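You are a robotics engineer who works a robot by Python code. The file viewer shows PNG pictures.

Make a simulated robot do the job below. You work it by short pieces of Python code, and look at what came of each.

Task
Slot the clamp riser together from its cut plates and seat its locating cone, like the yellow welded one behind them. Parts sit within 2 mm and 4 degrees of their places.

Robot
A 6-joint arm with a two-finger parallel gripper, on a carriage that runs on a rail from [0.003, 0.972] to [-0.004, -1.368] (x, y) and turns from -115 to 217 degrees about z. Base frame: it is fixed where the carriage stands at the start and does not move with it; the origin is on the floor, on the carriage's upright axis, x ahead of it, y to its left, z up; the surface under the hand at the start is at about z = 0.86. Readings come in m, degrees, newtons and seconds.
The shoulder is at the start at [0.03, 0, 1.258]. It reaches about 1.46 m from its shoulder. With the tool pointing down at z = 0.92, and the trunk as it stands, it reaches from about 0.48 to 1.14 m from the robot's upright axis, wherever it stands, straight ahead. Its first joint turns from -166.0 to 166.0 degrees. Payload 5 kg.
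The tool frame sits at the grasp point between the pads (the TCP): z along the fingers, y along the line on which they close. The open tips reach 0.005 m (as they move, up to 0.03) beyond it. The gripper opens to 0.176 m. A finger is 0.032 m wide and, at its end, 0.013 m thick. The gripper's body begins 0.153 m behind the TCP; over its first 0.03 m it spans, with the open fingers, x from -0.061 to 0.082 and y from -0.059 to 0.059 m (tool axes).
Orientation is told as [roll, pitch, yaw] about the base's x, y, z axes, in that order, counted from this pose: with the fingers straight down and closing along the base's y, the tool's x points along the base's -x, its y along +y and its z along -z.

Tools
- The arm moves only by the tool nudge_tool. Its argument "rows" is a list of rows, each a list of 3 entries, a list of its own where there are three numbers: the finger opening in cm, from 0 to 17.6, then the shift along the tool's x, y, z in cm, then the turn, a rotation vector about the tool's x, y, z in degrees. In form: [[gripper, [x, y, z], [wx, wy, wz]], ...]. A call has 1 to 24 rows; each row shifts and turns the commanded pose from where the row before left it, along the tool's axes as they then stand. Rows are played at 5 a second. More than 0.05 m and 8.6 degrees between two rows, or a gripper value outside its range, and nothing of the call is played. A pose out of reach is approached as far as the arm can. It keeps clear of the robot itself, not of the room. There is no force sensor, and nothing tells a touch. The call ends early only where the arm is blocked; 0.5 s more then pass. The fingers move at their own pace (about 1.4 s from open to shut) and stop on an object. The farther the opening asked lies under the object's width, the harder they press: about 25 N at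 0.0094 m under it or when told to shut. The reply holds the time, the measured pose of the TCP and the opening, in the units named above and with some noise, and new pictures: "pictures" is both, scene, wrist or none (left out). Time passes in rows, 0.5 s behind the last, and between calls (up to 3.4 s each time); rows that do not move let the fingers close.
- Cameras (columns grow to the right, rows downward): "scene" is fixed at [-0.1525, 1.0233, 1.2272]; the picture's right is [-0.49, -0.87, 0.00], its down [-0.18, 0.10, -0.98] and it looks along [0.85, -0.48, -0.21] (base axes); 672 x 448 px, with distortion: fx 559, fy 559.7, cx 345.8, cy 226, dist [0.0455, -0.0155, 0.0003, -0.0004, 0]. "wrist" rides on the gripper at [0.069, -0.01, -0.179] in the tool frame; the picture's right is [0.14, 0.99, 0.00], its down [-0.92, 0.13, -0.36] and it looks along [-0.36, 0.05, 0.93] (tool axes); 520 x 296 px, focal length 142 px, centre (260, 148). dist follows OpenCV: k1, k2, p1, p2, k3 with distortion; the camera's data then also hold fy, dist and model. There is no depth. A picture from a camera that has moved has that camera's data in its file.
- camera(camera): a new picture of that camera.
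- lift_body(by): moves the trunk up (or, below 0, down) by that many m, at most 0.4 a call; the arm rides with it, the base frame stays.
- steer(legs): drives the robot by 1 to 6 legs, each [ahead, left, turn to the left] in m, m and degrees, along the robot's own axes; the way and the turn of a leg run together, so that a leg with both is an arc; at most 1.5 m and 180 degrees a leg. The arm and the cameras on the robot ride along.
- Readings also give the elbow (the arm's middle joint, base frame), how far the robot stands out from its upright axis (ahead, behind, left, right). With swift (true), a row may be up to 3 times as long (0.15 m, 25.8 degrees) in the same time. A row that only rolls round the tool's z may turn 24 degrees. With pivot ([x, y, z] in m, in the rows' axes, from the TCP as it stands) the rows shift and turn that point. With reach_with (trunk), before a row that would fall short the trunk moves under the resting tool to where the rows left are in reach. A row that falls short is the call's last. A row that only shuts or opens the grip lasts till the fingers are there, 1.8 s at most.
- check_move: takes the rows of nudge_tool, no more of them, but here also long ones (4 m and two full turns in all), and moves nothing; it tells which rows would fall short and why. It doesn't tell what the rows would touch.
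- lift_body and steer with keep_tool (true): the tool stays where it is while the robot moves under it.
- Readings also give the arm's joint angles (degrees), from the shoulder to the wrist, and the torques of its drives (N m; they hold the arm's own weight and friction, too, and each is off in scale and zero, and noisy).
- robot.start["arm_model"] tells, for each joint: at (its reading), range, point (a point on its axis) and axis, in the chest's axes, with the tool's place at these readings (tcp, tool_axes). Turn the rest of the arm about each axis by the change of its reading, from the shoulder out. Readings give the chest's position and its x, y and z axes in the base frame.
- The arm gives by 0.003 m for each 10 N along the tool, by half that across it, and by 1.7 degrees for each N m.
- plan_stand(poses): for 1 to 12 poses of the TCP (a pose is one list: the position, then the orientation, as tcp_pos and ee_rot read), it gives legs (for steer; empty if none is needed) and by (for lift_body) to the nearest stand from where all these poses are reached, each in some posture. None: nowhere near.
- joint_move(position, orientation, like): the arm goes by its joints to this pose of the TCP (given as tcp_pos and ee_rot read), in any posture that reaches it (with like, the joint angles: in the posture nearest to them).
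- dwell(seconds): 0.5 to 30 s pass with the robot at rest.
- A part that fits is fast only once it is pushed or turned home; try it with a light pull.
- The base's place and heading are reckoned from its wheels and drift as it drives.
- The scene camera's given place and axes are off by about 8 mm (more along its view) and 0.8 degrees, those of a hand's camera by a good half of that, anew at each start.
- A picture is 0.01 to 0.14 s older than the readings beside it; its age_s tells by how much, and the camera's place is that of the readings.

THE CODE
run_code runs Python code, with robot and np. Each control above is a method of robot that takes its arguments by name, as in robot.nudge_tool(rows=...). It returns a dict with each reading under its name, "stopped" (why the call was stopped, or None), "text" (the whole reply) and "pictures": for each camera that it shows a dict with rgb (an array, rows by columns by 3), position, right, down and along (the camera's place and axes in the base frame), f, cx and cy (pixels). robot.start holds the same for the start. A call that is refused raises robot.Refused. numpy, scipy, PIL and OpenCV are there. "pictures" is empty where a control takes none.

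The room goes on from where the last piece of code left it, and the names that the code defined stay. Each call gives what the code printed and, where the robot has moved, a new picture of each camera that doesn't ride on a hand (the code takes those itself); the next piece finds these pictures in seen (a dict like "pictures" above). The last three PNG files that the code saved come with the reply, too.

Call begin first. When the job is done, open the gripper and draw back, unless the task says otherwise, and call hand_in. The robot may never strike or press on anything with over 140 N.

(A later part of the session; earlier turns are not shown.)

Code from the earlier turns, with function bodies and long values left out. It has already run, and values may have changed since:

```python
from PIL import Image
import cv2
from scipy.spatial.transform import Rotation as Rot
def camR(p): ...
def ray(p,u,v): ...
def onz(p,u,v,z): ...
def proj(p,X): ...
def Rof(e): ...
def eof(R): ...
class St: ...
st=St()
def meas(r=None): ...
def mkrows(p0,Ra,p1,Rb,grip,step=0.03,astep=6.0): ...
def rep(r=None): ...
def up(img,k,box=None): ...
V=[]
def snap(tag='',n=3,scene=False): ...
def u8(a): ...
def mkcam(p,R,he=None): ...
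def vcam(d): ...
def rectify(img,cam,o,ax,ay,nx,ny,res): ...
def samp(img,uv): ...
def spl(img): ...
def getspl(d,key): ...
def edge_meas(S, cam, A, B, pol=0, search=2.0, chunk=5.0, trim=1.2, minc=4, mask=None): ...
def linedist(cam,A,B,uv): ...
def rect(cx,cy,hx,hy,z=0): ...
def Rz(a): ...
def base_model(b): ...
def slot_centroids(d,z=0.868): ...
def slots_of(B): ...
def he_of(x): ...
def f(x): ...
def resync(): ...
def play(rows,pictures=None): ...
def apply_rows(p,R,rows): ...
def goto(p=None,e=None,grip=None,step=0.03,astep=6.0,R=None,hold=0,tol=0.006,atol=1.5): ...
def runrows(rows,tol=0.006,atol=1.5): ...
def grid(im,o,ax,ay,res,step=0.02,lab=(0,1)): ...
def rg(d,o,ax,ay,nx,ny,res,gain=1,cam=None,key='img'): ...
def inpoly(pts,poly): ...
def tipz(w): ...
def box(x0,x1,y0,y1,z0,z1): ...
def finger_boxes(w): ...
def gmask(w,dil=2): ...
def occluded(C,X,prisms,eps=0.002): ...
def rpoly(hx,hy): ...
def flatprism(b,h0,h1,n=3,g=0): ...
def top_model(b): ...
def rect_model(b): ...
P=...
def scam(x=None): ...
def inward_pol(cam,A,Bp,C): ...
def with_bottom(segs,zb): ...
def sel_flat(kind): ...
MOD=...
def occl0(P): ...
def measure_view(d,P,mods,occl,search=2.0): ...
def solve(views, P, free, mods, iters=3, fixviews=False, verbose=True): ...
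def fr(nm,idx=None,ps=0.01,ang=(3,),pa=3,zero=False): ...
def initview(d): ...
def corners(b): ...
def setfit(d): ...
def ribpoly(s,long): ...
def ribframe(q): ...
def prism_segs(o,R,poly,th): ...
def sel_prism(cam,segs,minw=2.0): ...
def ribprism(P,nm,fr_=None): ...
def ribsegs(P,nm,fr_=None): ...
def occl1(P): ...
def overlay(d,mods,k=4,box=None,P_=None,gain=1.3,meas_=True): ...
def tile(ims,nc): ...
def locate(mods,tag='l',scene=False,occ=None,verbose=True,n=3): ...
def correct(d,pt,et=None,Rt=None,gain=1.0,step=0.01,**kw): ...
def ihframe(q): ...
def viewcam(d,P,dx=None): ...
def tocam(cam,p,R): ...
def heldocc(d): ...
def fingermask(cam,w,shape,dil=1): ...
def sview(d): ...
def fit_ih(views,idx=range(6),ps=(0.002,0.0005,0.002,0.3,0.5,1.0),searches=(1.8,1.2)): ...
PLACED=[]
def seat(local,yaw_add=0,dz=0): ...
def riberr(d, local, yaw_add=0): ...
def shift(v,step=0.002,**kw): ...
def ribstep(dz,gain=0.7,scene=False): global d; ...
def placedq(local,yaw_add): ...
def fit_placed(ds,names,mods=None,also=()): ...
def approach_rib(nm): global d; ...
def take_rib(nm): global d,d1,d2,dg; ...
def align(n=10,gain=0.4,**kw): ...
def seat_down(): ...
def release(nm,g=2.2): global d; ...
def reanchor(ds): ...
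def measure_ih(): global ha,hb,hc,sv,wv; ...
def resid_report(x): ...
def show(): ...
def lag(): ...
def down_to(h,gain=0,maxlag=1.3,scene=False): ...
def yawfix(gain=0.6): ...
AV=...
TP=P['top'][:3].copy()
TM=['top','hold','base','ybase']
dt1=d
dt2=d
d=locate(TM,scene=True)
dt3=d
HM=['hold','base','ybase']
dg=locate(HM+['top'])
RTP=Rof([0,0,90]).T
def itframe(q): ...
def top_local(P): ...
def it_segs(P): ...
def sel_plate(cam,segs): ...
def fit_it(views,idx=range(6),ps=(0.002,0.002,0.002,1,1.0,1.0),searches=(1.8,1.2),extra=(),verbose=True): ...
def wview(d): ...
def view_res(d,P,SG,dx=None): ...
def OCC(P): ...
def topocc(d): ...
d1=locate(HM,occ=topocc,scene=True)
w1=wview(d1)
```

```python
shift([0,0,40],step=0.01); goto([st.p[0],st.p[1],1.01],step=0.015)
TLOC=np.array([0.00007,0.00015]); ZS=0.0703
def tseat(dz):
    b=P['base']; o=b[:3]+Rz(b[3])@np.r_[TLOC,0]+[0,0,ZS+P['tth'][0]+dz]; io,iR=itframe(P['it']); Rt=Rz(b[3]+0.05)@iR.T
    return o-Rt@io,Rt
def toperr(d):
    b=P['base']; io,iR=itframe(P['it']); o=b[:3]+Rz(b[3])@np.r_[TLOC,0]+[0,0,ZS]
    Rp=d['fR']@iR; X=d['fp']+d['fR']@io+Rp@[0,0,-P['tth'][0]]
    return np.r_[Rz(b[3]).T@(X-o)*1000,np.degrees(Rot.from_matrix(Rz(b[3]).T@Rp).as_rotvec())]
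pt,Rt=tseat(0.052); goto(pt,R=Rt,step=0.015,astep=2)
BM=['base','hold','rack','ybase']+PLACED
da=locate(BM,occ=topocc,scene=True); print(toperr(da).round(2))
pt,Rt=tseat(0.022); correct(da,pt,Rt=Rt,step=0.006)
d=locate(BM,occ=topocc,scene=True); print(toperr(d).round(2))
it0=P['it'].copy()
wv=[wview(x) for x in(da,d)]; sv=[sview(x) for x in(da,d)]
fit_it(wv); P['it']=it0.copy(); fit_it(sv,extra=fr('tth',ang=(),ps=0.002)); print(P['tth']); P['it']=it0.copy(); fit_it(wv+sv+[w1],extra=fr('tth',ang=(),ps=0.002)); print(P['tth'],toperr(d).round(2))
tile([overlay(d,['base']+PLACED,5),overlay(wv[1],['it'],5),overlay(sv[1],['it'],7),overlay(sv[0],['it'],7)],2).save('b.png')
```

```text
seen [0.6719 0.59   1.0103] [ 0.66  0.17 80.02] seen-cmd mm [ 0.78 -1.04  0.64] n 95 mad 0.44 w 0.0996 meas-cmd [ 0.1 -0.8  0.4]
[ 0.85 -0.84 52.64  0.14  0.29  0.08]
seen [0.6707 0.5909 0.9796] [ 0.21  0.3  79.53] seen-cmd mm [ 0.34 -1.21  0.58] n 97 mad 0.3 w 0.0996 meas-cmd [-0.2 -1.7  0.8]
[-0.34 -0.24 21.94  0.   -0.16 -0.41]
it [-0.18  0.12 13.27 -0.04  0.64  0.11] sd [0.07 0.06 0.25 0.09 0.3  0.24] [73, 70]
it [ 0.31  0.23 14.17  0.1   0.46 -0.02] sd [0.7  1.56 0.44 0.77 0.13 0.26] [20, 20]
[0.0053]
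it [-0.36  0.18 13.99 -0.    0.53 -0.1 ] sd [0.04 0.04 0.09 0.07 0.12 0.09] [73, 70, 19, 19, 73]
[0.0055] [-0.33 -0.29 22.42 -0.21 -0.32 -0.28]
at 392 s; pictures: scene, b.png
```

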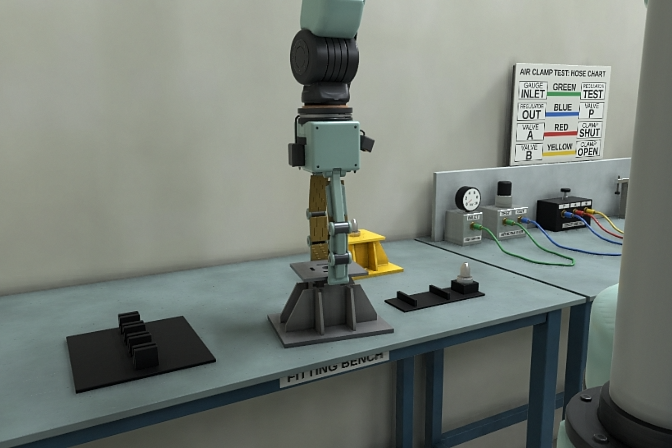

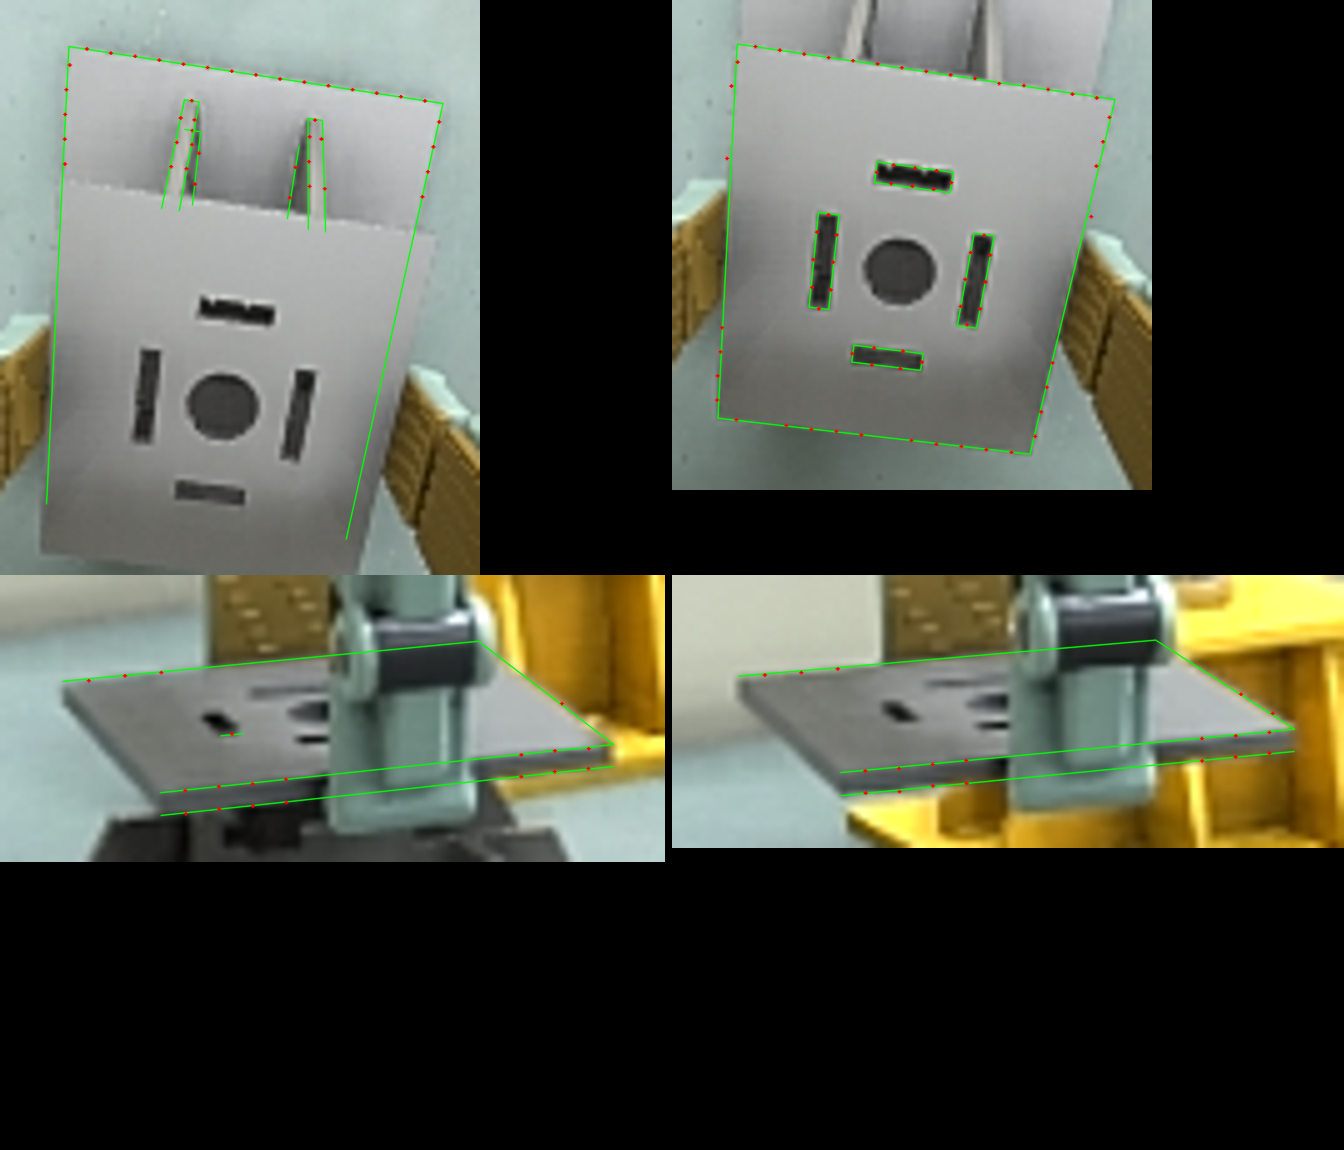

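```python
P['tth'][0]=0.006
def topstep(dz,gain=0.0,scene=False,rot=0):
    global d
    e=toperr(d); Rb=Rz(P['base'][3]); v=-gain*Rb@np.r_[e[:2],0]+[0,0,dz]
    dR=Rot.from_rotvec(-rot*Rb@np.radians(e[3:])).as_matrix()
    goto(st.p+v/1000,R=dR@st.R,step=0.002)
    d=locate(BM,occ=topocc,scene=scene); print('   err',toperr(d).round(2),d['tq'])
def topalign(tol=0.25,n=10):
    for i in range(n):
        if np.abs(toperr(d)[:2]).max()<tol: return True
        topstep(0,gain=0.45)
    return False
def tshow(): 
    w_=wview(d); fit_it([w_],idx=(),verbose=False) if False else None
    tile([overlay(d,['base']+PLACED,6),np.array(up(u8(d['simg']*1.3),7,(260,235,410,355)))],2).save('b.png')
topstep(-(toperr(d)[2]-8.0),gain=0.7,rot=0.6)
ok=topalign(); print(ok)
if ok:
    l0=lag(); topstep(-(toperr(d)[2]-3.5),scene=True); print('lag',lag()-l0); tshow()
```

```text
seen [0.6711 0.5908 0.9654] [ 0.17  0.3  79.53] seen-cmd mm [ 0.52 -1.41  0.23] n 94 mad 0.39 w 0.0996 meas-cmd [ 2.3 -1.5 -0.4]
   err [ 0.13 -0.26  7.64 -0.2  -0.36 -0.27] [ -5.71 -75.17   5.39  -8.35  -0.71   0.29  -0.57]
seen [0.6702 0.5914 0.966 ] [ 0.12  0.31 79.53] seen-cmd mm [-0.33 -0.97  0.87] n 94 mad 0.3 w 0.0996 meas-cmd [-0.1 -1.5  1.1]
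   err [-0.83  0.14  8.29 -0.21 -0.41 -0.27] [ -5.73 -74.76   5.35  -7.91  -0.6    0.22  -0.57]
seen [0.6712 0.5909 0.9654] [ 0.17  0.32 79.53] seen-cmd mm [ 0.31 -1.3   0.23] n 95 mad 0.47 w 0.0996 meas-cmd [ 0.2 -1.1  0.3]
   err [ 0.22 -0.14  7.65 -0.22 -0.36 -0.28] [ -5.8  -74.89   5.99  -8.19  -0.76   0.33  -0.42]
True
seen [0.671  0.5911 0.961 ] [ 0.15  0.3  79.52] seen-cmd mm [ 0.1  -1.14 -0.01] n 92 mad 0.4 w 0.0996 meas-cmd [-0.  -1.7  0.5]
   err [-0.01 -0.01  3.26 -0.2  -0.38 -0.29] [ -5.27 -75.15   5.42  -7.8   -0.65   0.26  -0.5 ]
lag -0.24492438331846778
at 398 s; pictures: scene
```

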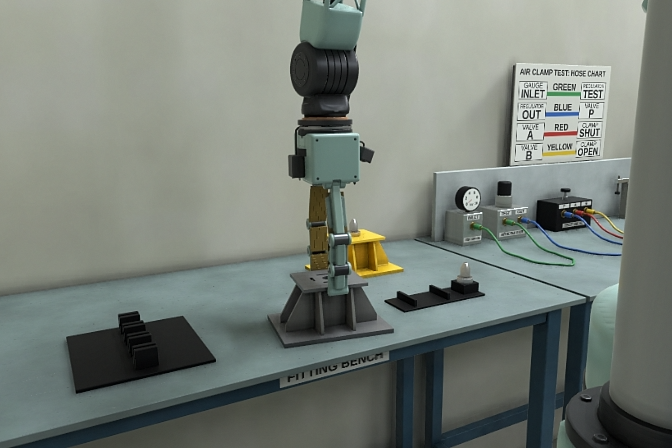

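```python
def tshow(): tile([np.array(up(u8(d['img']*1.2),6,(200,60,330,200))),np.array(up(u8(d['simg']*1.3),6,(260,235,410,355)))],2).save('b.png')
def chk():
    it0=P['it'].copy(); fit_it([wview(d),sview(d)]); P['it']=it0
chk()
topstep(-2.8); topstep(-1.2); topstep(-1.0,scene=True); chk(); tshow()
```

```text
it [-0.26  0.16 13.72 -0.1   0.22 -0.06] sd [0.07 0.08 0.14 0.11 0.17 0.15] [72, 19]
seen [0.6711 0.5913 0.9589] [ 0.19  0.36 79.5 ] seen-cmd mm [ 0.18 -0.94  0.72] n 118 mad 0.53 w 0.0996 meas-cmd [-0.  -0.5  0.8]
   err [ 0.02  0.18  1.18 -0.27 -0.34 -0.31] [ -5.51 -75.28   5.61  -8.18  -0.81   0.11  -0.49]
seen [0.6712 0.5912 0.9576] [ 0.21  0.3  79.5 ] seen-cmd mm [ 0.22 -0.99  0.62] n 120 mad 0.49 w 0.0996 meas-cmd [ 0.3 -1.3  1.4]
   err [ 0.06  0.16 -0.11 -0.2  -0.32 -0.31] [ -5.66 -75.2    5.27  -7.75  -0.78   0.26  -0.43]
seen [0.6712 0.5913 0.9575] [ 0.22  0.24 79.51] seen-cmd mm [ 0.26 -0.95  1.54] n 119 mad 0.53 w 0.0996 meas-cmd [ 0.3 -1.3  2.3]
   err [ 0.09  0.23 -0.2  -0.14 -0.31 -0.3 ] [ -5.64 -74.83   5.48  -7.18  -0.71   0.09  -0.5 ]
it [-0.32  0.15 13.88 -0.07  0.35 -0.21] sd [0.08 0.1  0.16 0.12 0.18 0.16] [71, 19]
at 401 s; pictures: scene, b.png
```

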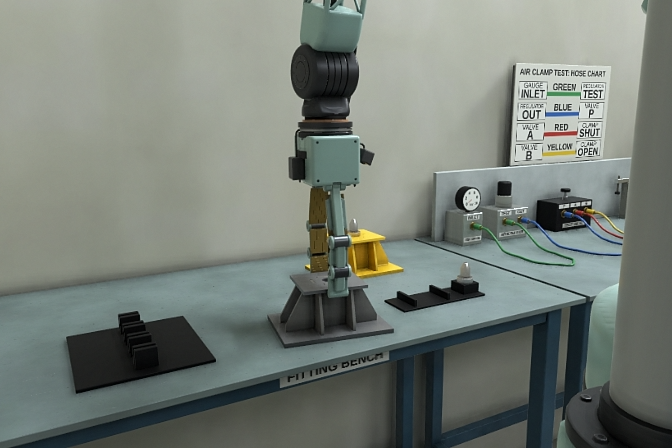

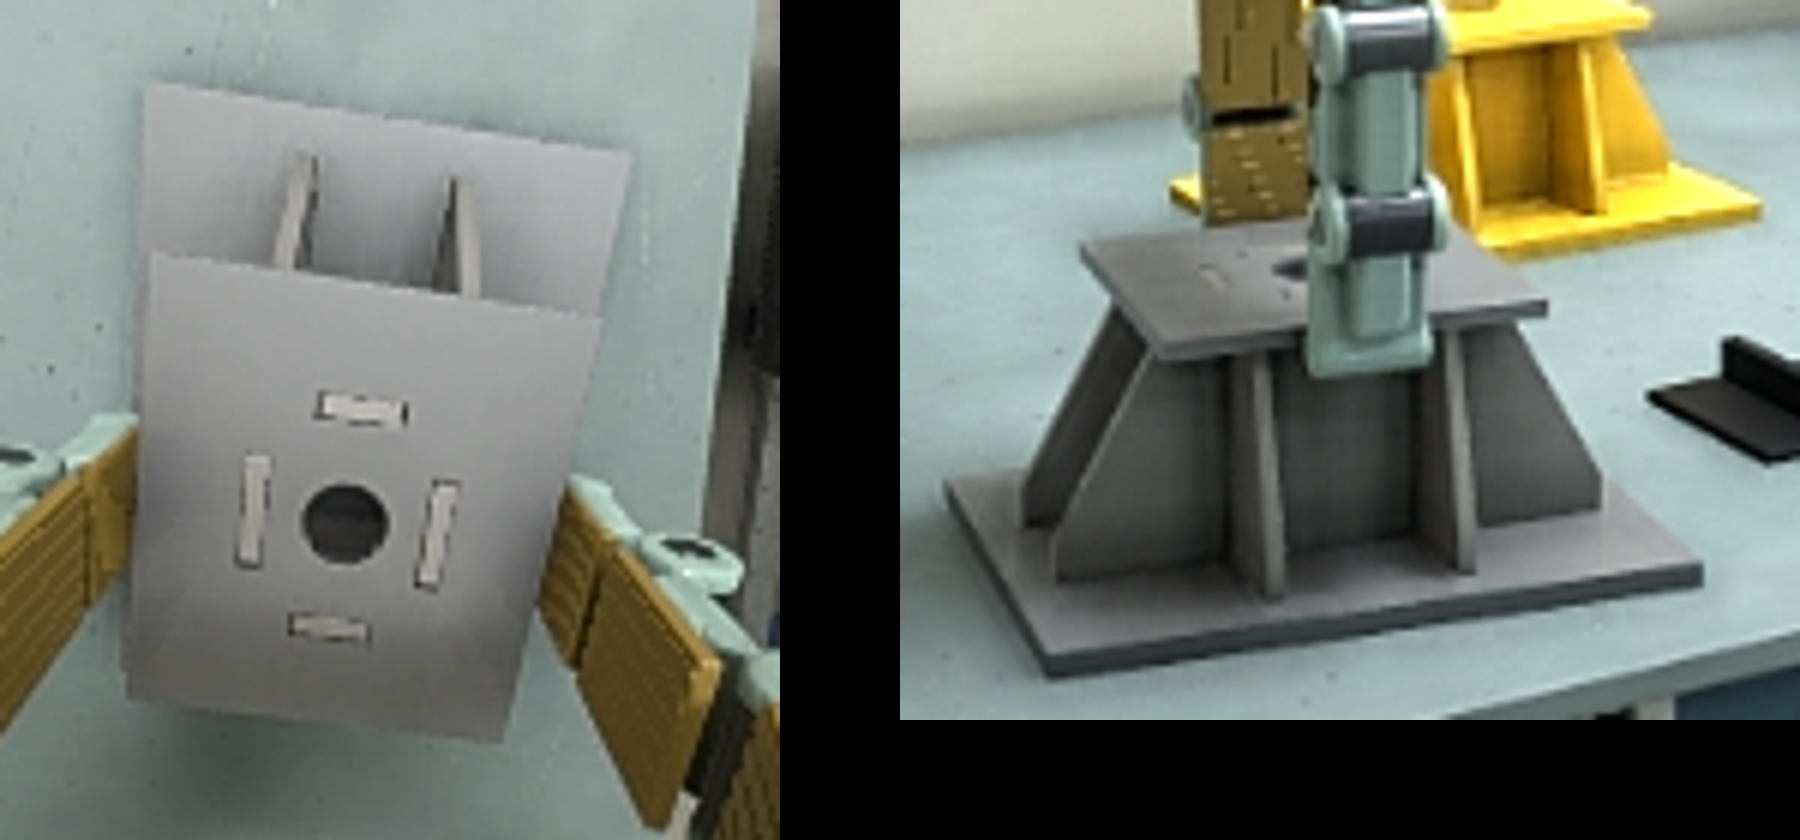

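```python
shift([0,0,0.4]); goto(grip=10.4); goto(grip=12.5)
shift([0,0,40],step=0.008)
b=P['base']; P['top0']=P['top'].copy()
P['top'][:4]=[*(b[:3]+Rz(b[3])@[0.0001,0.0003,0.0762]),b[3]-0.3]
P['hole']=np.array([0.0102])
NH=16
def top2(P):
    b=P['top']; s=np.array(rect(0,0,b[4],b[5])); a=np.arange(NH+1)*2*np.pi/NH; c=np.c_[np.cos(a),np.sin(a),0*a]*P['hole'][0]/np.cos(np.pi/NH)**0.67
    s=np.concatenate([s,np.stack([c[:-1],c[1:]],1)])@Rz(b[3]).T+b[:3]
    return with_bottom(s,b[2]-0.006)
def sel_top2(cam,segs):
    out=sel_flat('gray')(cam,np.concatenate([segs[:4],segs[-4:]])); c=segs[:4,0].mean(0)
    for i in range(4,4+NH):
        ip=inward_pol(cam,segs[i,0],segs[i,1],c); out.append((i,'gray',-ip,ip))
    return out
MOD['top']=(top2,sel_top2)
def OCC(P):
    o=occl0(P); del o['ribs']; o['allribs']=[ribprism(P,nm) for nm in PLACED]; o['base']=[flatprism(P['base'],-0.007,0,n=3)]
    o['clips']=occl1(P)['clips']; o['holdrails']=[dict(o=np.array([0.689,y,0.864]),R=np.eye(3),poly=rpoly(0.037,0.006),h0=0.002,h1=0.017,n=4) for y in(0.405,0.335)]
    return o
BM=['base','hold','rack','ybase']+PLACED
TV=[]
for Pz,e in(([0.675,0.64,0.995],[0,0,79.8]),([0.70,0.61,0.995],[0,0,35]),([0.73,0.585,0.995],[0,0,-10]),([0.68,0.58,0.99],[0,0,-10])):
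    goto(Pz,e,grip=14); TV.append(locate(BM))
goto([0.72,0.45,1.03],[0,0,0]); TV.append(locate(BM,scene=True))
vs=TV+[dict(scene=True,img=TV[-1]['simg'],mask=np.zeros((448,672),bool))]
_em=edge_meas
def edge_meas(S,cam,A,B_,pol=0,search=2.0,chunk=5.0,trim=1.2,minc=4,mask=None):
    if 0.0035<np.linalg.norm(A-B_)<0.0045: trim=0.3
    return _em(S,cam,A,B_,pol,search,chunk,trim,minc,mask)
for sr in(1.8,1.2):
    oc=OCC(P)
    for v in vs: measure_view(v,P,BM+['top'],oc,sr)
    sd=solve(vs,P,fr('top',idx=range(4),ps=0.002)+fr('hole',ang=())+fr('base',idx=(0,1,3),ps=0.001),BM+['top'],iters=2)
for x in TV: setfit(x)
print(P['base'][:4],P['top'][:4],Rz(P['base'][3]).T@(P['top'][:3]-P['base'][:3])*1000,P['hole'])
tile([overlay(v,['base','top'],5) for v in vs],3).save('c.png')
Image.fromarray(rg(vs[-1],[0.689,0.263,0.905],[-0.49,-0.87,0],[0,0,-1],700,700,0.00014,1.2,cam=scam())).save('d.png')
```

```text
seen [0.6748 0.6395 0.9958] [ 0.18  0.22 79.53] seen-cmd mm [-0.19 -0.47  0.83] n 139 mad 0.52 w 0.1394 meas-cmd [ 0.  -0.6  1.8]
seen [0.7006 0.6087 0.9959] [ 0.1   0.08 34.77] seen-cmd mm [ 0.59 -1.26  0.94] n 133 mad 0.15 w 0.1394 meas-cmd [-0.4 -1.7  1.7]
seen [0.7303 0.5833 0.9954] [  0.05  -0.09 -10.31] seen-cmd mm [ 0.29 -1.66  0.35] n 182 mad 0.3 w 0.139 meas-cmd [ 0.1 -2.4 -0.3]
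seen [0.6805 0.579  0.9908] [  0.05  -0.09 -10.28] seen-cmd mm [ 0.51 -0.97  0.81] n 143 mad 0.31 w 0.1395 meas-cmd [ 0.6 -1.5 -0. ]
seen [0.7194 0.4482 1.0302] [-0.34  0.03 -0.21] seen-cmd mm [-0.58 -1.8   0.17] n 155 mad 0.19 w 0.1395 meas-cmd [-0.6 -2.   0.5]
n 1269 mad 0.315
n 1276 mad 0.31
[  0.6708   0.5913   0.8674 -10.2097] [  0.6713   0.5917   0.9433 -10.0891] [ 0.384   0.4457 75.8264] [0.0104]
at 414 s; pictures: scene, d.png
```

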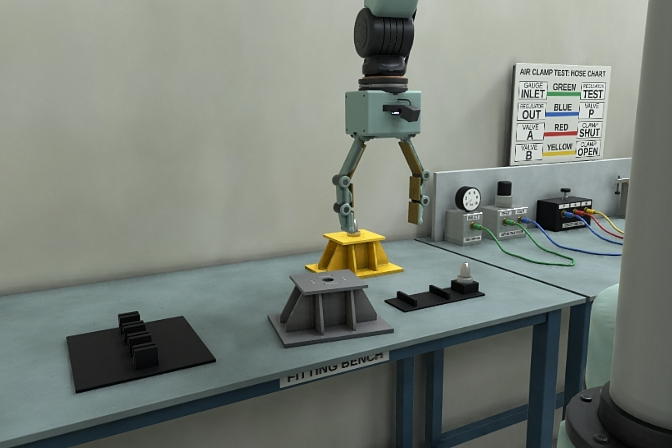

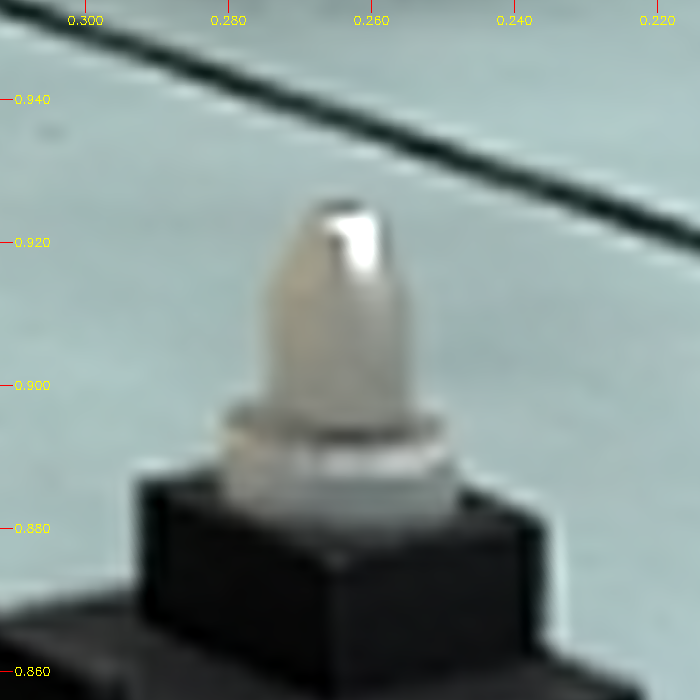

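```python
reanchor(TV)
goto([0.70,0.30,1.02],[0,0,0],grip=6); 
goto([0.755,0.268,0.975],[0,0,0],step=0.02); c1=locate(['hold','base','ybase','top'])
goto([0.689,0.264,0.975],step=0.02); c2=locate(['hold','base','ybase','top'],scene=True)
P['cone']=np.array([0.689,0.264,0.8925,0.016])
def cone_segs(P):
    x,y,z,r=P['cone']; a=np.arange(NH+1)*2*np.pi/NH; c=np.c_[np.cos(a),np.sin(a),0*a]*r/np.cos(np.pi/NH)**0.67+[x,y,z]
    s=np.stack([c[:-1],c[1:]],1); s2=s.copy(); s2[:,:,2]-=0.008; return np.concatenate([s,s2])
def sel_cone(cam,segs):
    c=segs[:NH,0].mean(0); out=[]
    for i in range(NH):
        m=segs[i].mean(0); facing=(cam['position']-m)[:2]@(m-c)[:2]>0
        wpx=abs(linedist(cam,segs[i,:1],segs[i,1:],proj(cam,segs[NH+i].mean(0)))[0])
        ip=inward_pol(cam,segs[i,0],segs[i,1],c)
        if not facing or wpx<0.4: out.append((i,'gray',ip,-ip))
    return out
MOD['cone']=(cone_segs,sel_cone)
cv_=[V[42],V[44],V[45],V[46],dt1,dt2,dt3,c1,c2]
for sr in(2.0,1.3):
    oc={'body':[dict(o=np.array([*P['cone'][:2],0.893]),R=np.eye(3),poly=0.0115*np.c_[np.cos(np.arange(12)*np.pi/6),np.sin(np.arange(12)*np.pi/6)],h0=0.002,h1=0.03,n=10)]}
    for v in cv_: measure_view(v,P,['cone'],oc,sr)
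    sd=solve(cv_,P,fr('cone',ang=(),ps=0.002),['cone'],iters=2,fixviews=True)
print(P['cone'],sd)
tile([overlay(v,['cone'],9) for v in cv_],5).save('c.png')
```

```text
reanchor [-0.39 -1.22  0.8 ] [-0.09  0.05 -0.26]
seen [0.754  0.2683 0.9753] [-0.02  0.14 -0.14] seen-cmd mm [-1.04  0.34  0.35] n 113 mad 0.24 w 0.0594 meas-cmd [ 0.  -1.3  0.1]
seen [0.6885 0.2644 0.9756] [-0.06  0.09 -0.16] seen-cmd mm [-0.53  0.42  0.58] n 109 mad 0.33 w 0.0594 meas-cmd [-1.3 -0.7  1. ]
n 60 mad 0.45
n 60 mad 0.295
[0.6887 0.2649 0.8936 0.0157] {('cone', 0): np.float64(5.032594278694424e-05), ('cone', 1): np.float64(8.651476481459659e-05), ('cone', 2): np.float64(0.0006890318819857658), ('cone', 3): np.float64(5.7988427423577917e-05)}
at 419 s; pictures: scene, c.png
```

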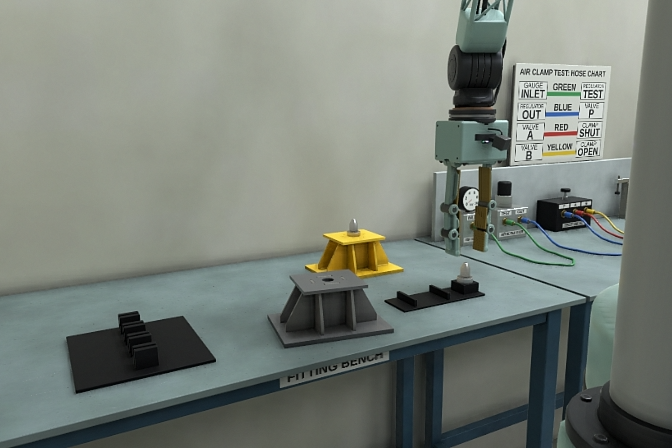

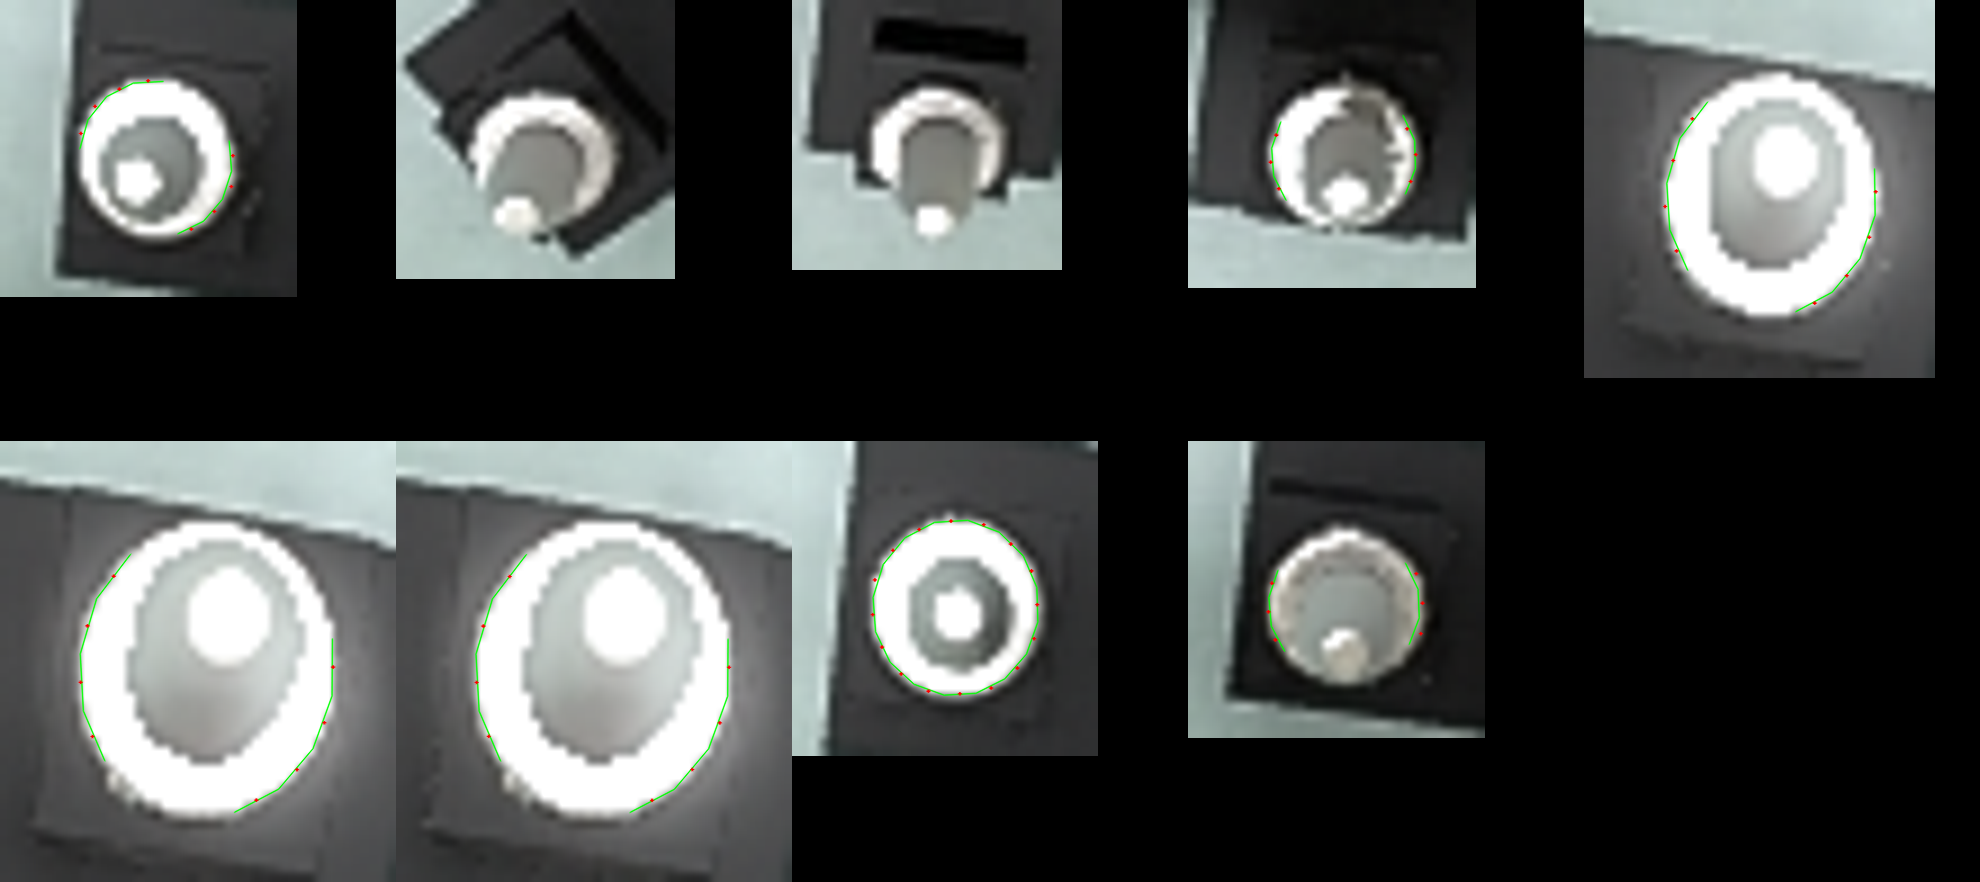

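```python
CP=np.array([0.6888,0.2650]); CM=['hold','base','ybase','top']
goto(grip=4.0); correct(c2,[*CP,0.94],[0,0,0],step=0.008)
d=locate(CM); correct(d,[*CP,0.9252],Rt=d['fR'],step=0.005)
d=locate(CM,scene=True)
for i in range(5):
    e=d['fp'][:2]-CP
    if np.abs(e).max()<0.0004: break
    shift(np.r_[-450*e,0]); d=locate(CM,scene=True)
tile([np.array(up(u8(d['img']*1.1),6,(210,80,330,200))),np.array(up(u8(d['simg']*1.2),8,(420,225,510,315)))],2).save('b.png')
```

```text
seen [0.6888 0.2652 0.9392] [-0.01  0.11 -0.14] seen-cmd mm [-0.52  0.64 -0.2 ] n 124 mad 0.34 w 0.0396 meas-cmd [-0.3 -0.1  0.1]
seen [0.6887 0.265  0.9258] [-0.03  0.08 -0.14] seen-cmd mm [-0.58  0.68  0.45] n 120 mad 0.3 w 0.0396 meas-cmd [-0.   0.6  0.3]
at 423 s; pictures: scene, b.png
```

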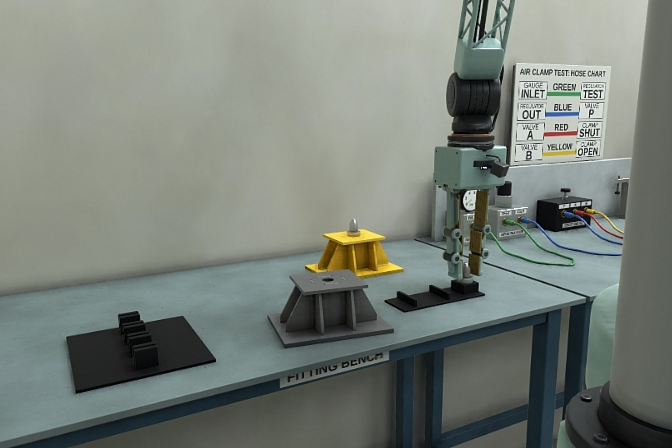

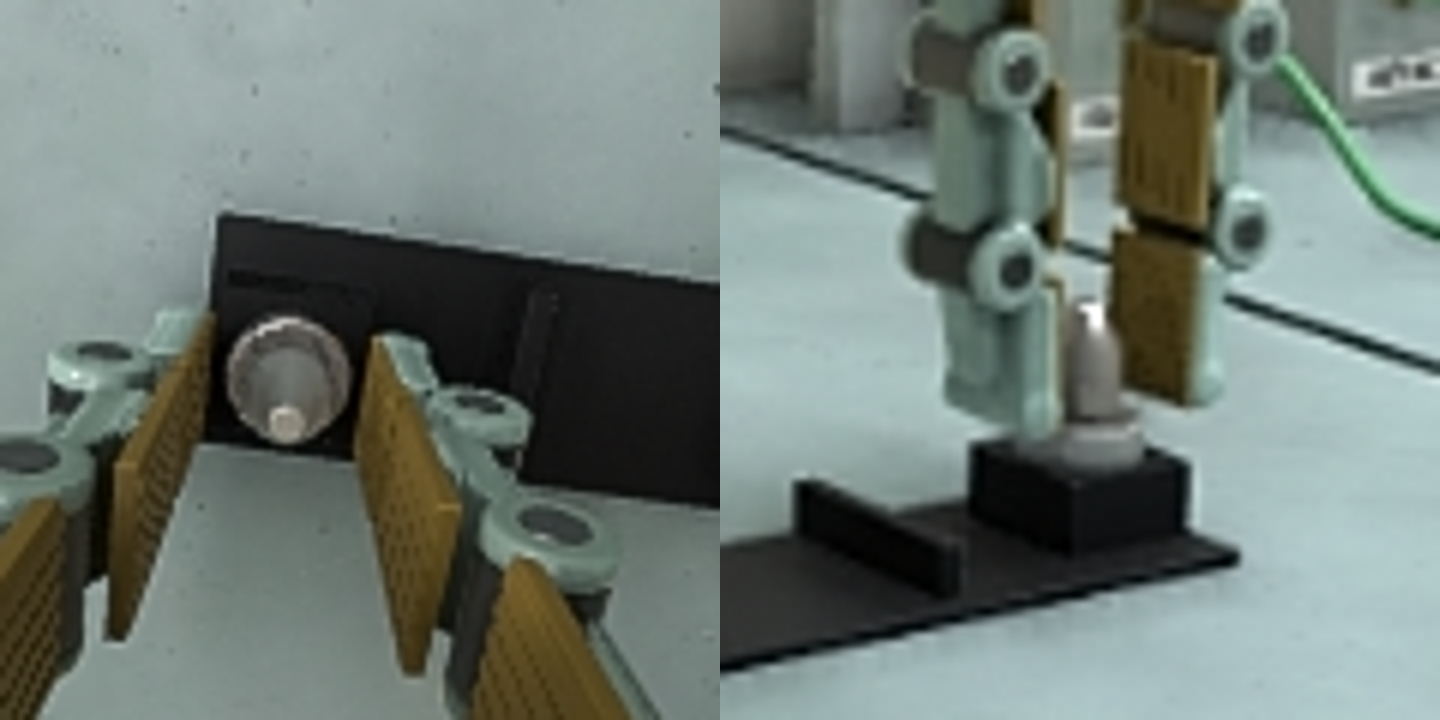

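```python
dpre=d
goto(grip=2.4); goto(grip=0)
dg=locate(CM,scene=True); print(dg['tq'])
assert 0.016<dg['w']<0.023
shift([0,0,8],step=0.002); d1=locate(CM,scene=True); print(d1['tq'])
assert abs((d1['fp']-d1['cp'])[2]-(dg['fp']-dg['cp'])[2])<0.002
shift([0,0,24],step=0.004); d2=locate(CM,scene=True)
tile([np.array(up(u8(x['img']*1.2),8,(225,110,295,185))) for x in(dg,d1,d2)]+[np.array(up(u8(x['simg']*1.2),8,(430,225,500,300))) for x in(dg,d1,d2)],3).save('b.png')
```

```text
seen [0.6888 0.265  0.9259] [-0.    0.11 -0.14] seen-cmd mm [-0.54  0.66  0.49] n 124 mad 0.31 w 0.02 meas-cmd [-0.   0.6  0.2]
[ -5.5  -80.03   5.62  -8.37  -0.72   0.14  -0.52]
seen [0.6891 0.2649 0.9341] [ 0.01  0.07 -0.14] seen-cmd mm [-0.21  0.51  0.72] n 126 mad 0.3 w 0.02 meas-cmd [-0.5  0.3  0.7]
[ -4.54 -80.91   5.44  -8.63  -1.19   0.3   -0.15]
seen [0.6891 0.265  0.9572] [-0.01  0.12 -0.15] seen-cmd mm [-0.18  0.61 -0.24] n 124 mad 0.31 w 0.02 meas-cmd [ 0.3 -1.2 -1.2]
at 428 s; pictures: scene, b.png
```

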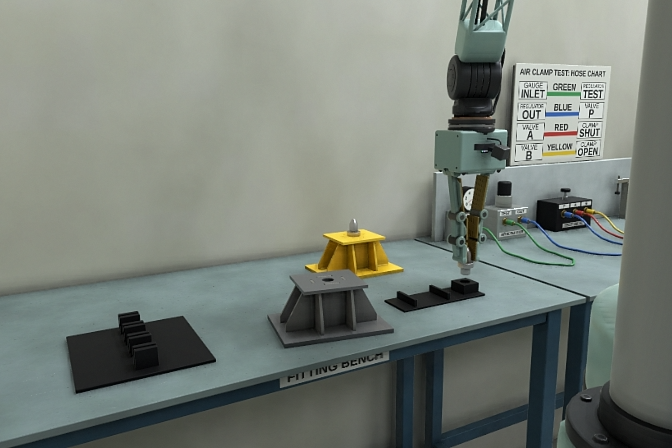

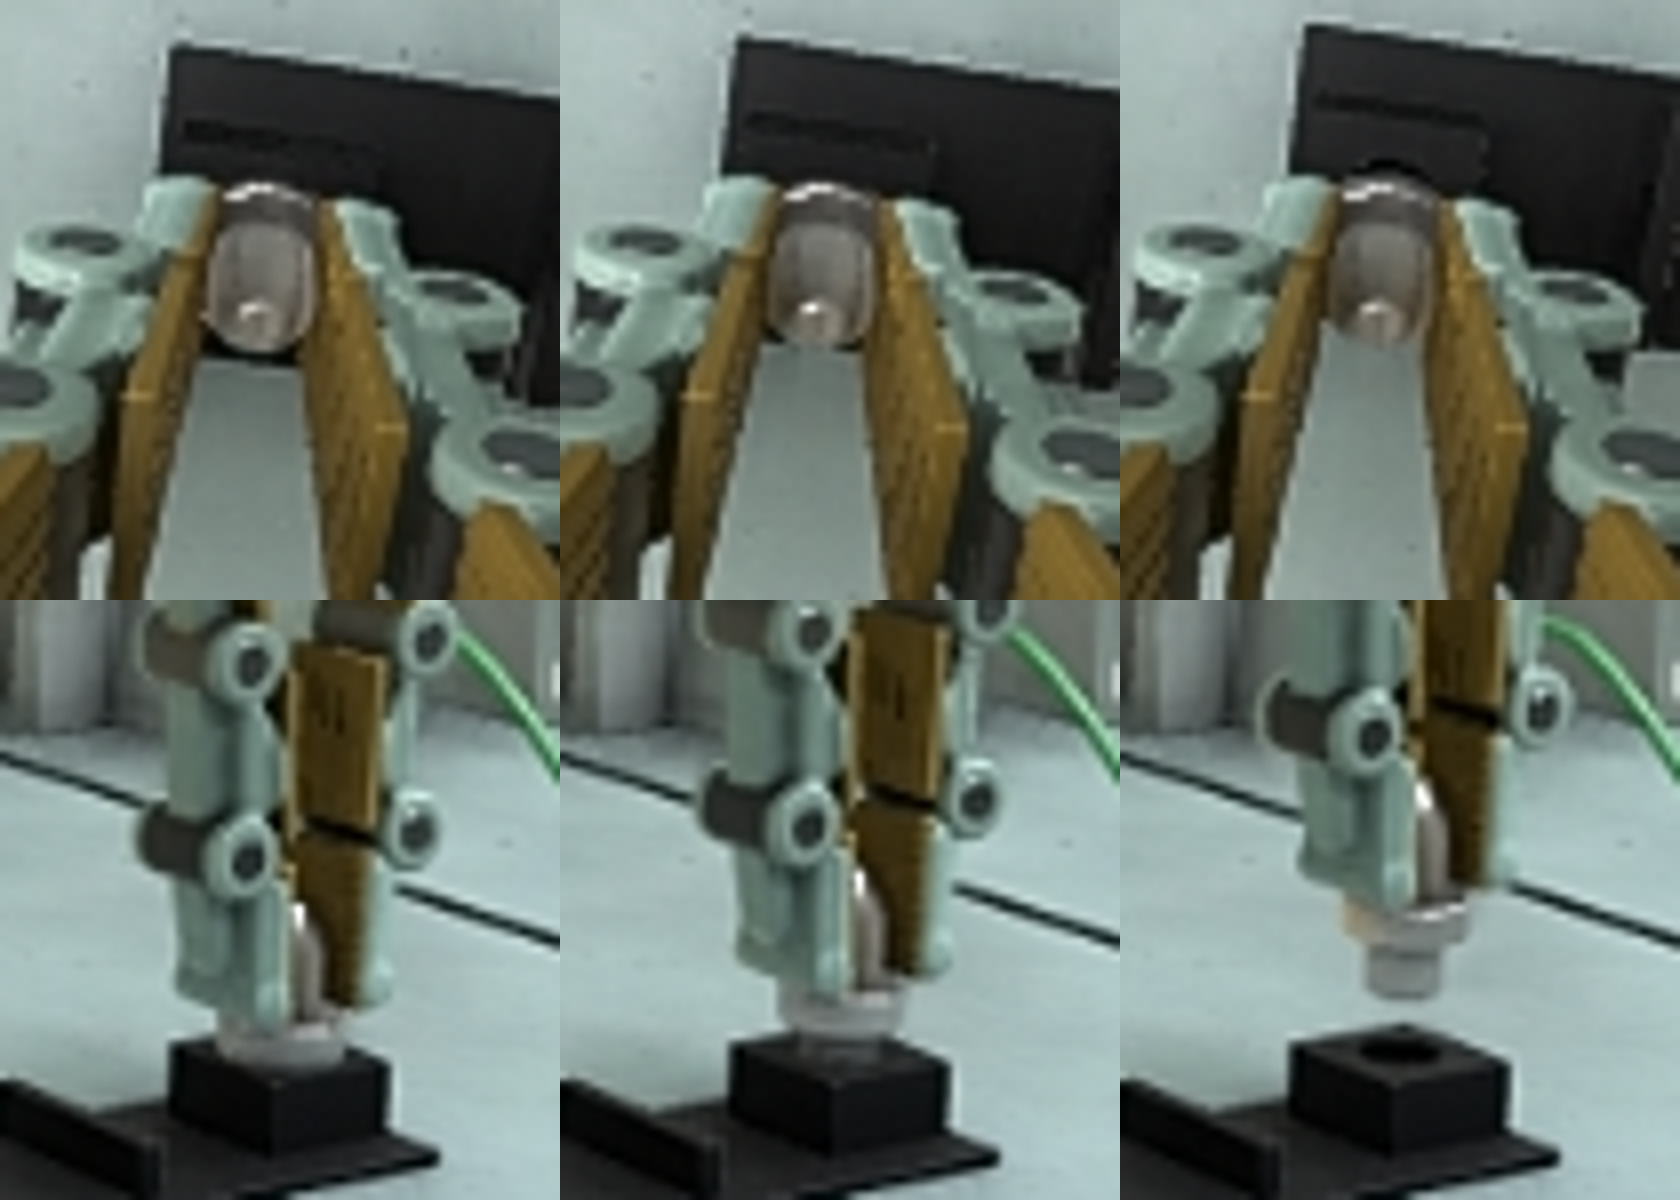

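```python
goto([st.p[0],st.p[1],1.035],step=0.02)
goto([0.63,0.68,1.035],[0,0,-22],step=0.025); goto([0.63,0.70,1.0],step=0.015)
CM=['hold','base','ybase','top','rack']+PLACED
ha=locate(CM,scene=True)
goto([0.63,0.70,1.0],[0,0,67]); hb=locate(CM,scene=True)
ims=[]
for x in(ha,hb):
    cam=tocam(scam(),x['fp'],x['fR']); v=cam['position']*[1,1,0]; v/=np.linalg.norm(v); ax=np.cross(v,[0,0,1]); print(v,ax)
    im=rectify(x['simg'],cam,[0,0,0.035],ax,[0,0,1],600,800,0.0001); x['rect']=im; x['ax']=ax
    im=u8(im*1.2).copy()
    for r_ in(-16,-10,0,10,16): cv2.line(im,(300+r_*10,0),(300+r_*10,800),(255,0,0),1)
    for z in range(0,80,10): cv2.putText(im,str(z),(0,int(400+(z-35)*10)),0,0.5,(255,255,0),1); cv2.line(im,(0,400+(z-35)*10),(60,400+(z-35)*10),(255,0,0),1)
    ims.append(im)
tile(ims,2).save('b.png')
```

```text
seen [0.6298 0.7001 1.0005] [  0.14  -0.36 -22.  ] seen-cmd mm [-0.21  0.05  0.45] n 92 mad 0.2 w 0.02 meas-cmd [-0.5  0.9  0.7]
seen [0.6304 0.7001 1.0003] [ 0.01 -0.16 67.12] seen-cmd mm [0.41 0.08 0.29] n 160 mad 0.52 w 0.02 meas-cmd [ 0.2  1.1 -0.1]
[ 1.      0.0003 -0.    ] [ 0.0003 -1.      0.    ]
[ 0.0153  0.9999 -0.    ] [ 0.9999 -0.0153  0.    ]
at 439 s; pictures: scene, b.png
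```

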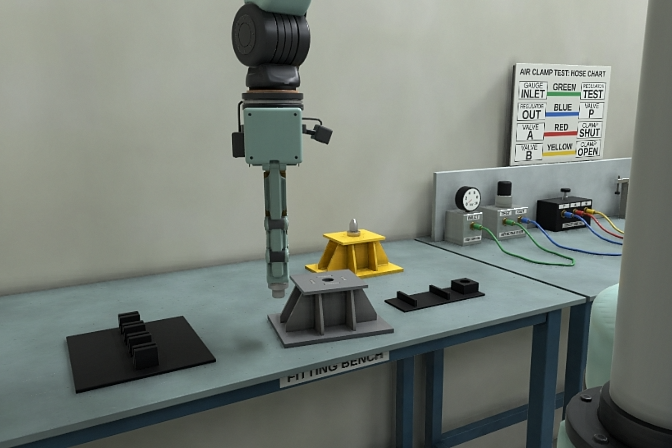

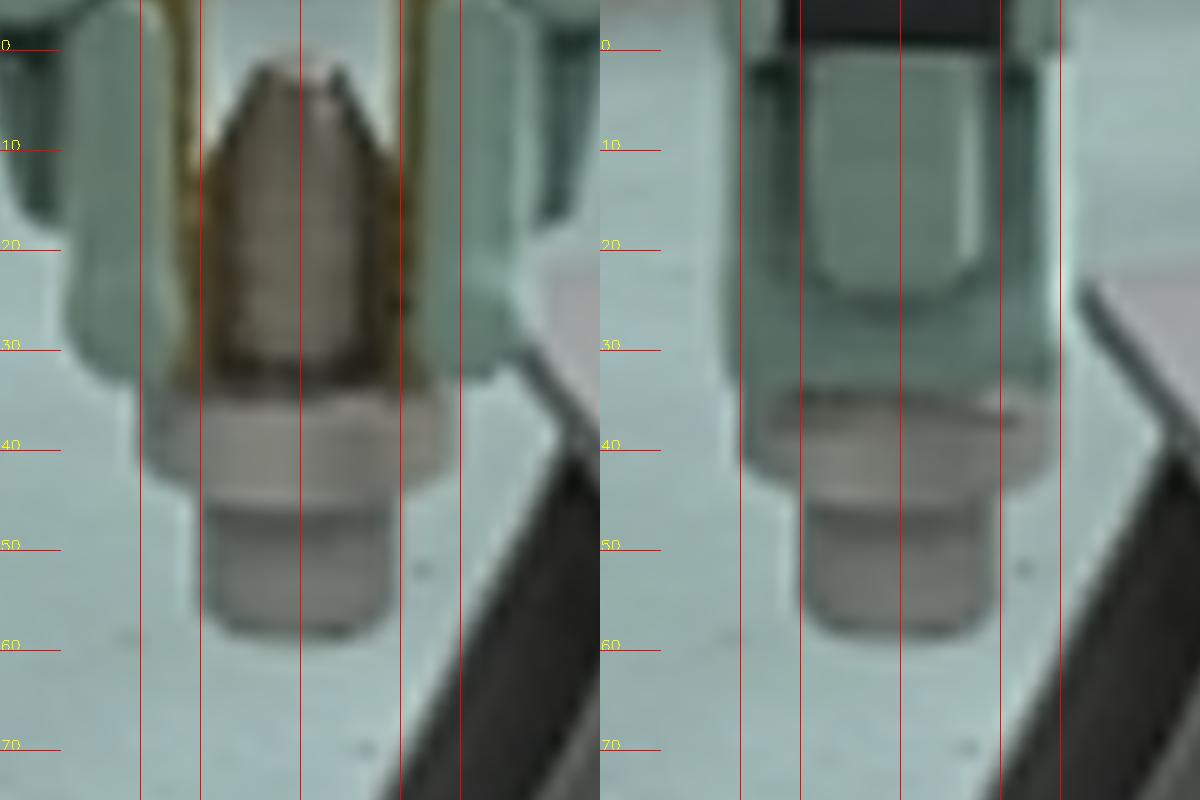

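```python
def coneocc(d):
    a=np.arange(12)*np.pi/6
    return {'held':[dict(o=d['fp'],R=d['fR'],poly=0.019*np.c_[np.cos(a),np.sin(a)],h0=0.0,h1=0.058,n=12)]}
HP=P['top'][:3]+[0,0,0.0003]
def cerr(d):
    X=d['fp']+d['fR']@[0,0,0.057]; return (X-HP)*1000
def cstep(dz,gain=0.0,scene=False):
    global d
    e=cerr(d); shift(np.r_[-gain*e[:2],dz]); d=locate(CM,occ=coneocc,scene=scene); print('   err',cerr(d).round(2),d['tq'])
goto([0.63,0.70,1.03],[0,0,-10]); goto([HP[0],HP[1],1.03],step=0.02); goto([HP[0],HP[1],1.015],step=0.005)
d=locate(CM,occ=coneocc); print(cerr(d))
cstep(-(cerr(d)[2]-2.5),gain=0.8,scene=True)
for i in range(10):
    if np.linalg.norm(cerr(d)[:2])<0.33: break
    cstep(0,gain=0.45,scene=True)
tile([overlay(d,['base','top'],6),np.array(up(u8(d['simg']*1.3),8,(280,235,380,320)))],2).save('b.png')
```

```text
seen [0.6715 0.5912 1.0153] [ 0.01 -0.24 -9.88] seen-cmd mm [ 0.23 -0.53  0.28] n 136 mad 0.31 w 0.02 meas-cmd [ 0.1 -1.  -0.1]
[ 0.4664 -0.5678 14.7256]
seen [0.6703 0.5919 1.0028] [ 0.02 -0.22 -9.87] seen-cmd mm [-0.58 -0.31 -0.02] n 140 mad 0.32 w 0.02 meas-cmd [-0.2  0.   0.2]
   err [-0.73  0.13  2.19] [ -5.65 -70.94   5.83  -8.68  -0.8    0.13  -0.48]
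seen [0.6708 0.5927 1.0032] [ 0.02 -0.21 -9.87] seen-cmd mm [-0.41  0.55  0.47] n 139 mad 0.32 w 0.02 meas-cmd [-0.5  0.5  0.4]
   err [-0.24  0.93  2.69] [ -5.21 -71.02   5.23  -8.55  -0.74   0.17  -0.57]
seen [0.6708 0.5927 1.0033] [ 0.02 -0.21 -9.87] seen-cmd mm [-0.5   0.98  0.5 ] n 139 mad 0.29 w 0.02 meas-cmd [-0.6  0.9  0.5]
   err [-0.22  0.94  2.71] [ -5.37 -71.09   5.21  -8.21  -0.74   0.14  -0.44]
seen [0.6712 0.5914 1.0028] [ 0.01 -0.23 -9.87] seen-cmd mm [-0.26  0.1  -0.01] n 139 mad 0.28 w 0.02 meas-cmd [ 0.4 -1.6 -0.1]
   err [ 0.14 -0.38  2.21] [ -5.62 -71.65   5.72  -8.76  -0.68   0.15  -0.53]
seen [0.6712 0.5914 1.0032] [ 0.01 -0.21 -9.87] seen-cmd mm [-0.18 -0.08  0.44] n 139 mad 0.29 w 0.02 meas-cmd [ 0.4 -1.7  0.3]
   err [ 0.14 -0.38  2.66] [ -5.64 -70.54   5.95  -8.83  -0.78   0.29  -0.51]
seen [0.6712 0.5913 1.0032] [ 0.01 -0.21 -9.87] seen-cmd mm [-0.12 -0.27  0.45] n 139 mad 0.29 w 0.02 meas-cmd [ 0.5 -1.9  0.3]
   err [ 0.13 -0.4   2.67] [ -5.69 -71.23   5.89  -8.32  -0.76   0.14  -0.56]
seen [0.6712 0.5913 1.0032] [ 0.01 -0.22 -9.87] seen-cmd mm [-0.07 -0.44  0.45] n 139 mad 0.27 w 0.02 meas-cmd [ 0.5 -2.1  0.3]
   err [ 0.12 -0.39  2.66] [ -5.85 -71.22   5.71  -8.77  -0.65   0.09  -0.63]
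seen [0.6704 0.5918 1.003 ] [ 0.02 -0.23 -9.88] seen-cmd mm [-0.79 -0.16  0.26] n 140 mad 0.3 w 0.02 meas-cmd [-1.9 -1.  -0.3]
   err [-0.63  0.07  2.47] [ -5.74 -71.37   5.03  -8.16  -0.8    0.01  -0.51]
seen [0.6704 0.5918 1.003 ] [ 0.02 -0.22 -9.88] seen-cmd mm [-1.09 -0.12  0.25] n 140 mad 0.31 w 0.02 meas-cmd [-2.2 -0.9 -0.3]
   err [-0.66  0.08  2.47] [ -5.9  -70.56   5.18  -8.44  -0.69   0.17  -0.61]
seen [0.6704 0.5918 1.003 ] [ 0.02 -0.22 -9.88] seen-cmd mm [-1.38 -0.08  0.25] n 140 mad 0.29 w 0.02 meas-cmd [-2.5 -0.9 -0.3]
   err [-0.65  0.08  2.46] [ -5.46 -70.98   5.78  -8.57  -0.72   0.19  -0.46]
seen [0.6719 0.5922 1.0036] [-0.   -0.18 -9.85] seen-cmd mm [-0.21  0.34  0.82] n 139 mad 0.27 w 0.02 meas-cmd [-0.5 -0.2  0.2]
   err [0.76 0.45 3.03] [ -5.93 -71.68   5.47  -8.5   -0.75   0.16  -0.55]
at 456 s; pictures: scene, b.png
```

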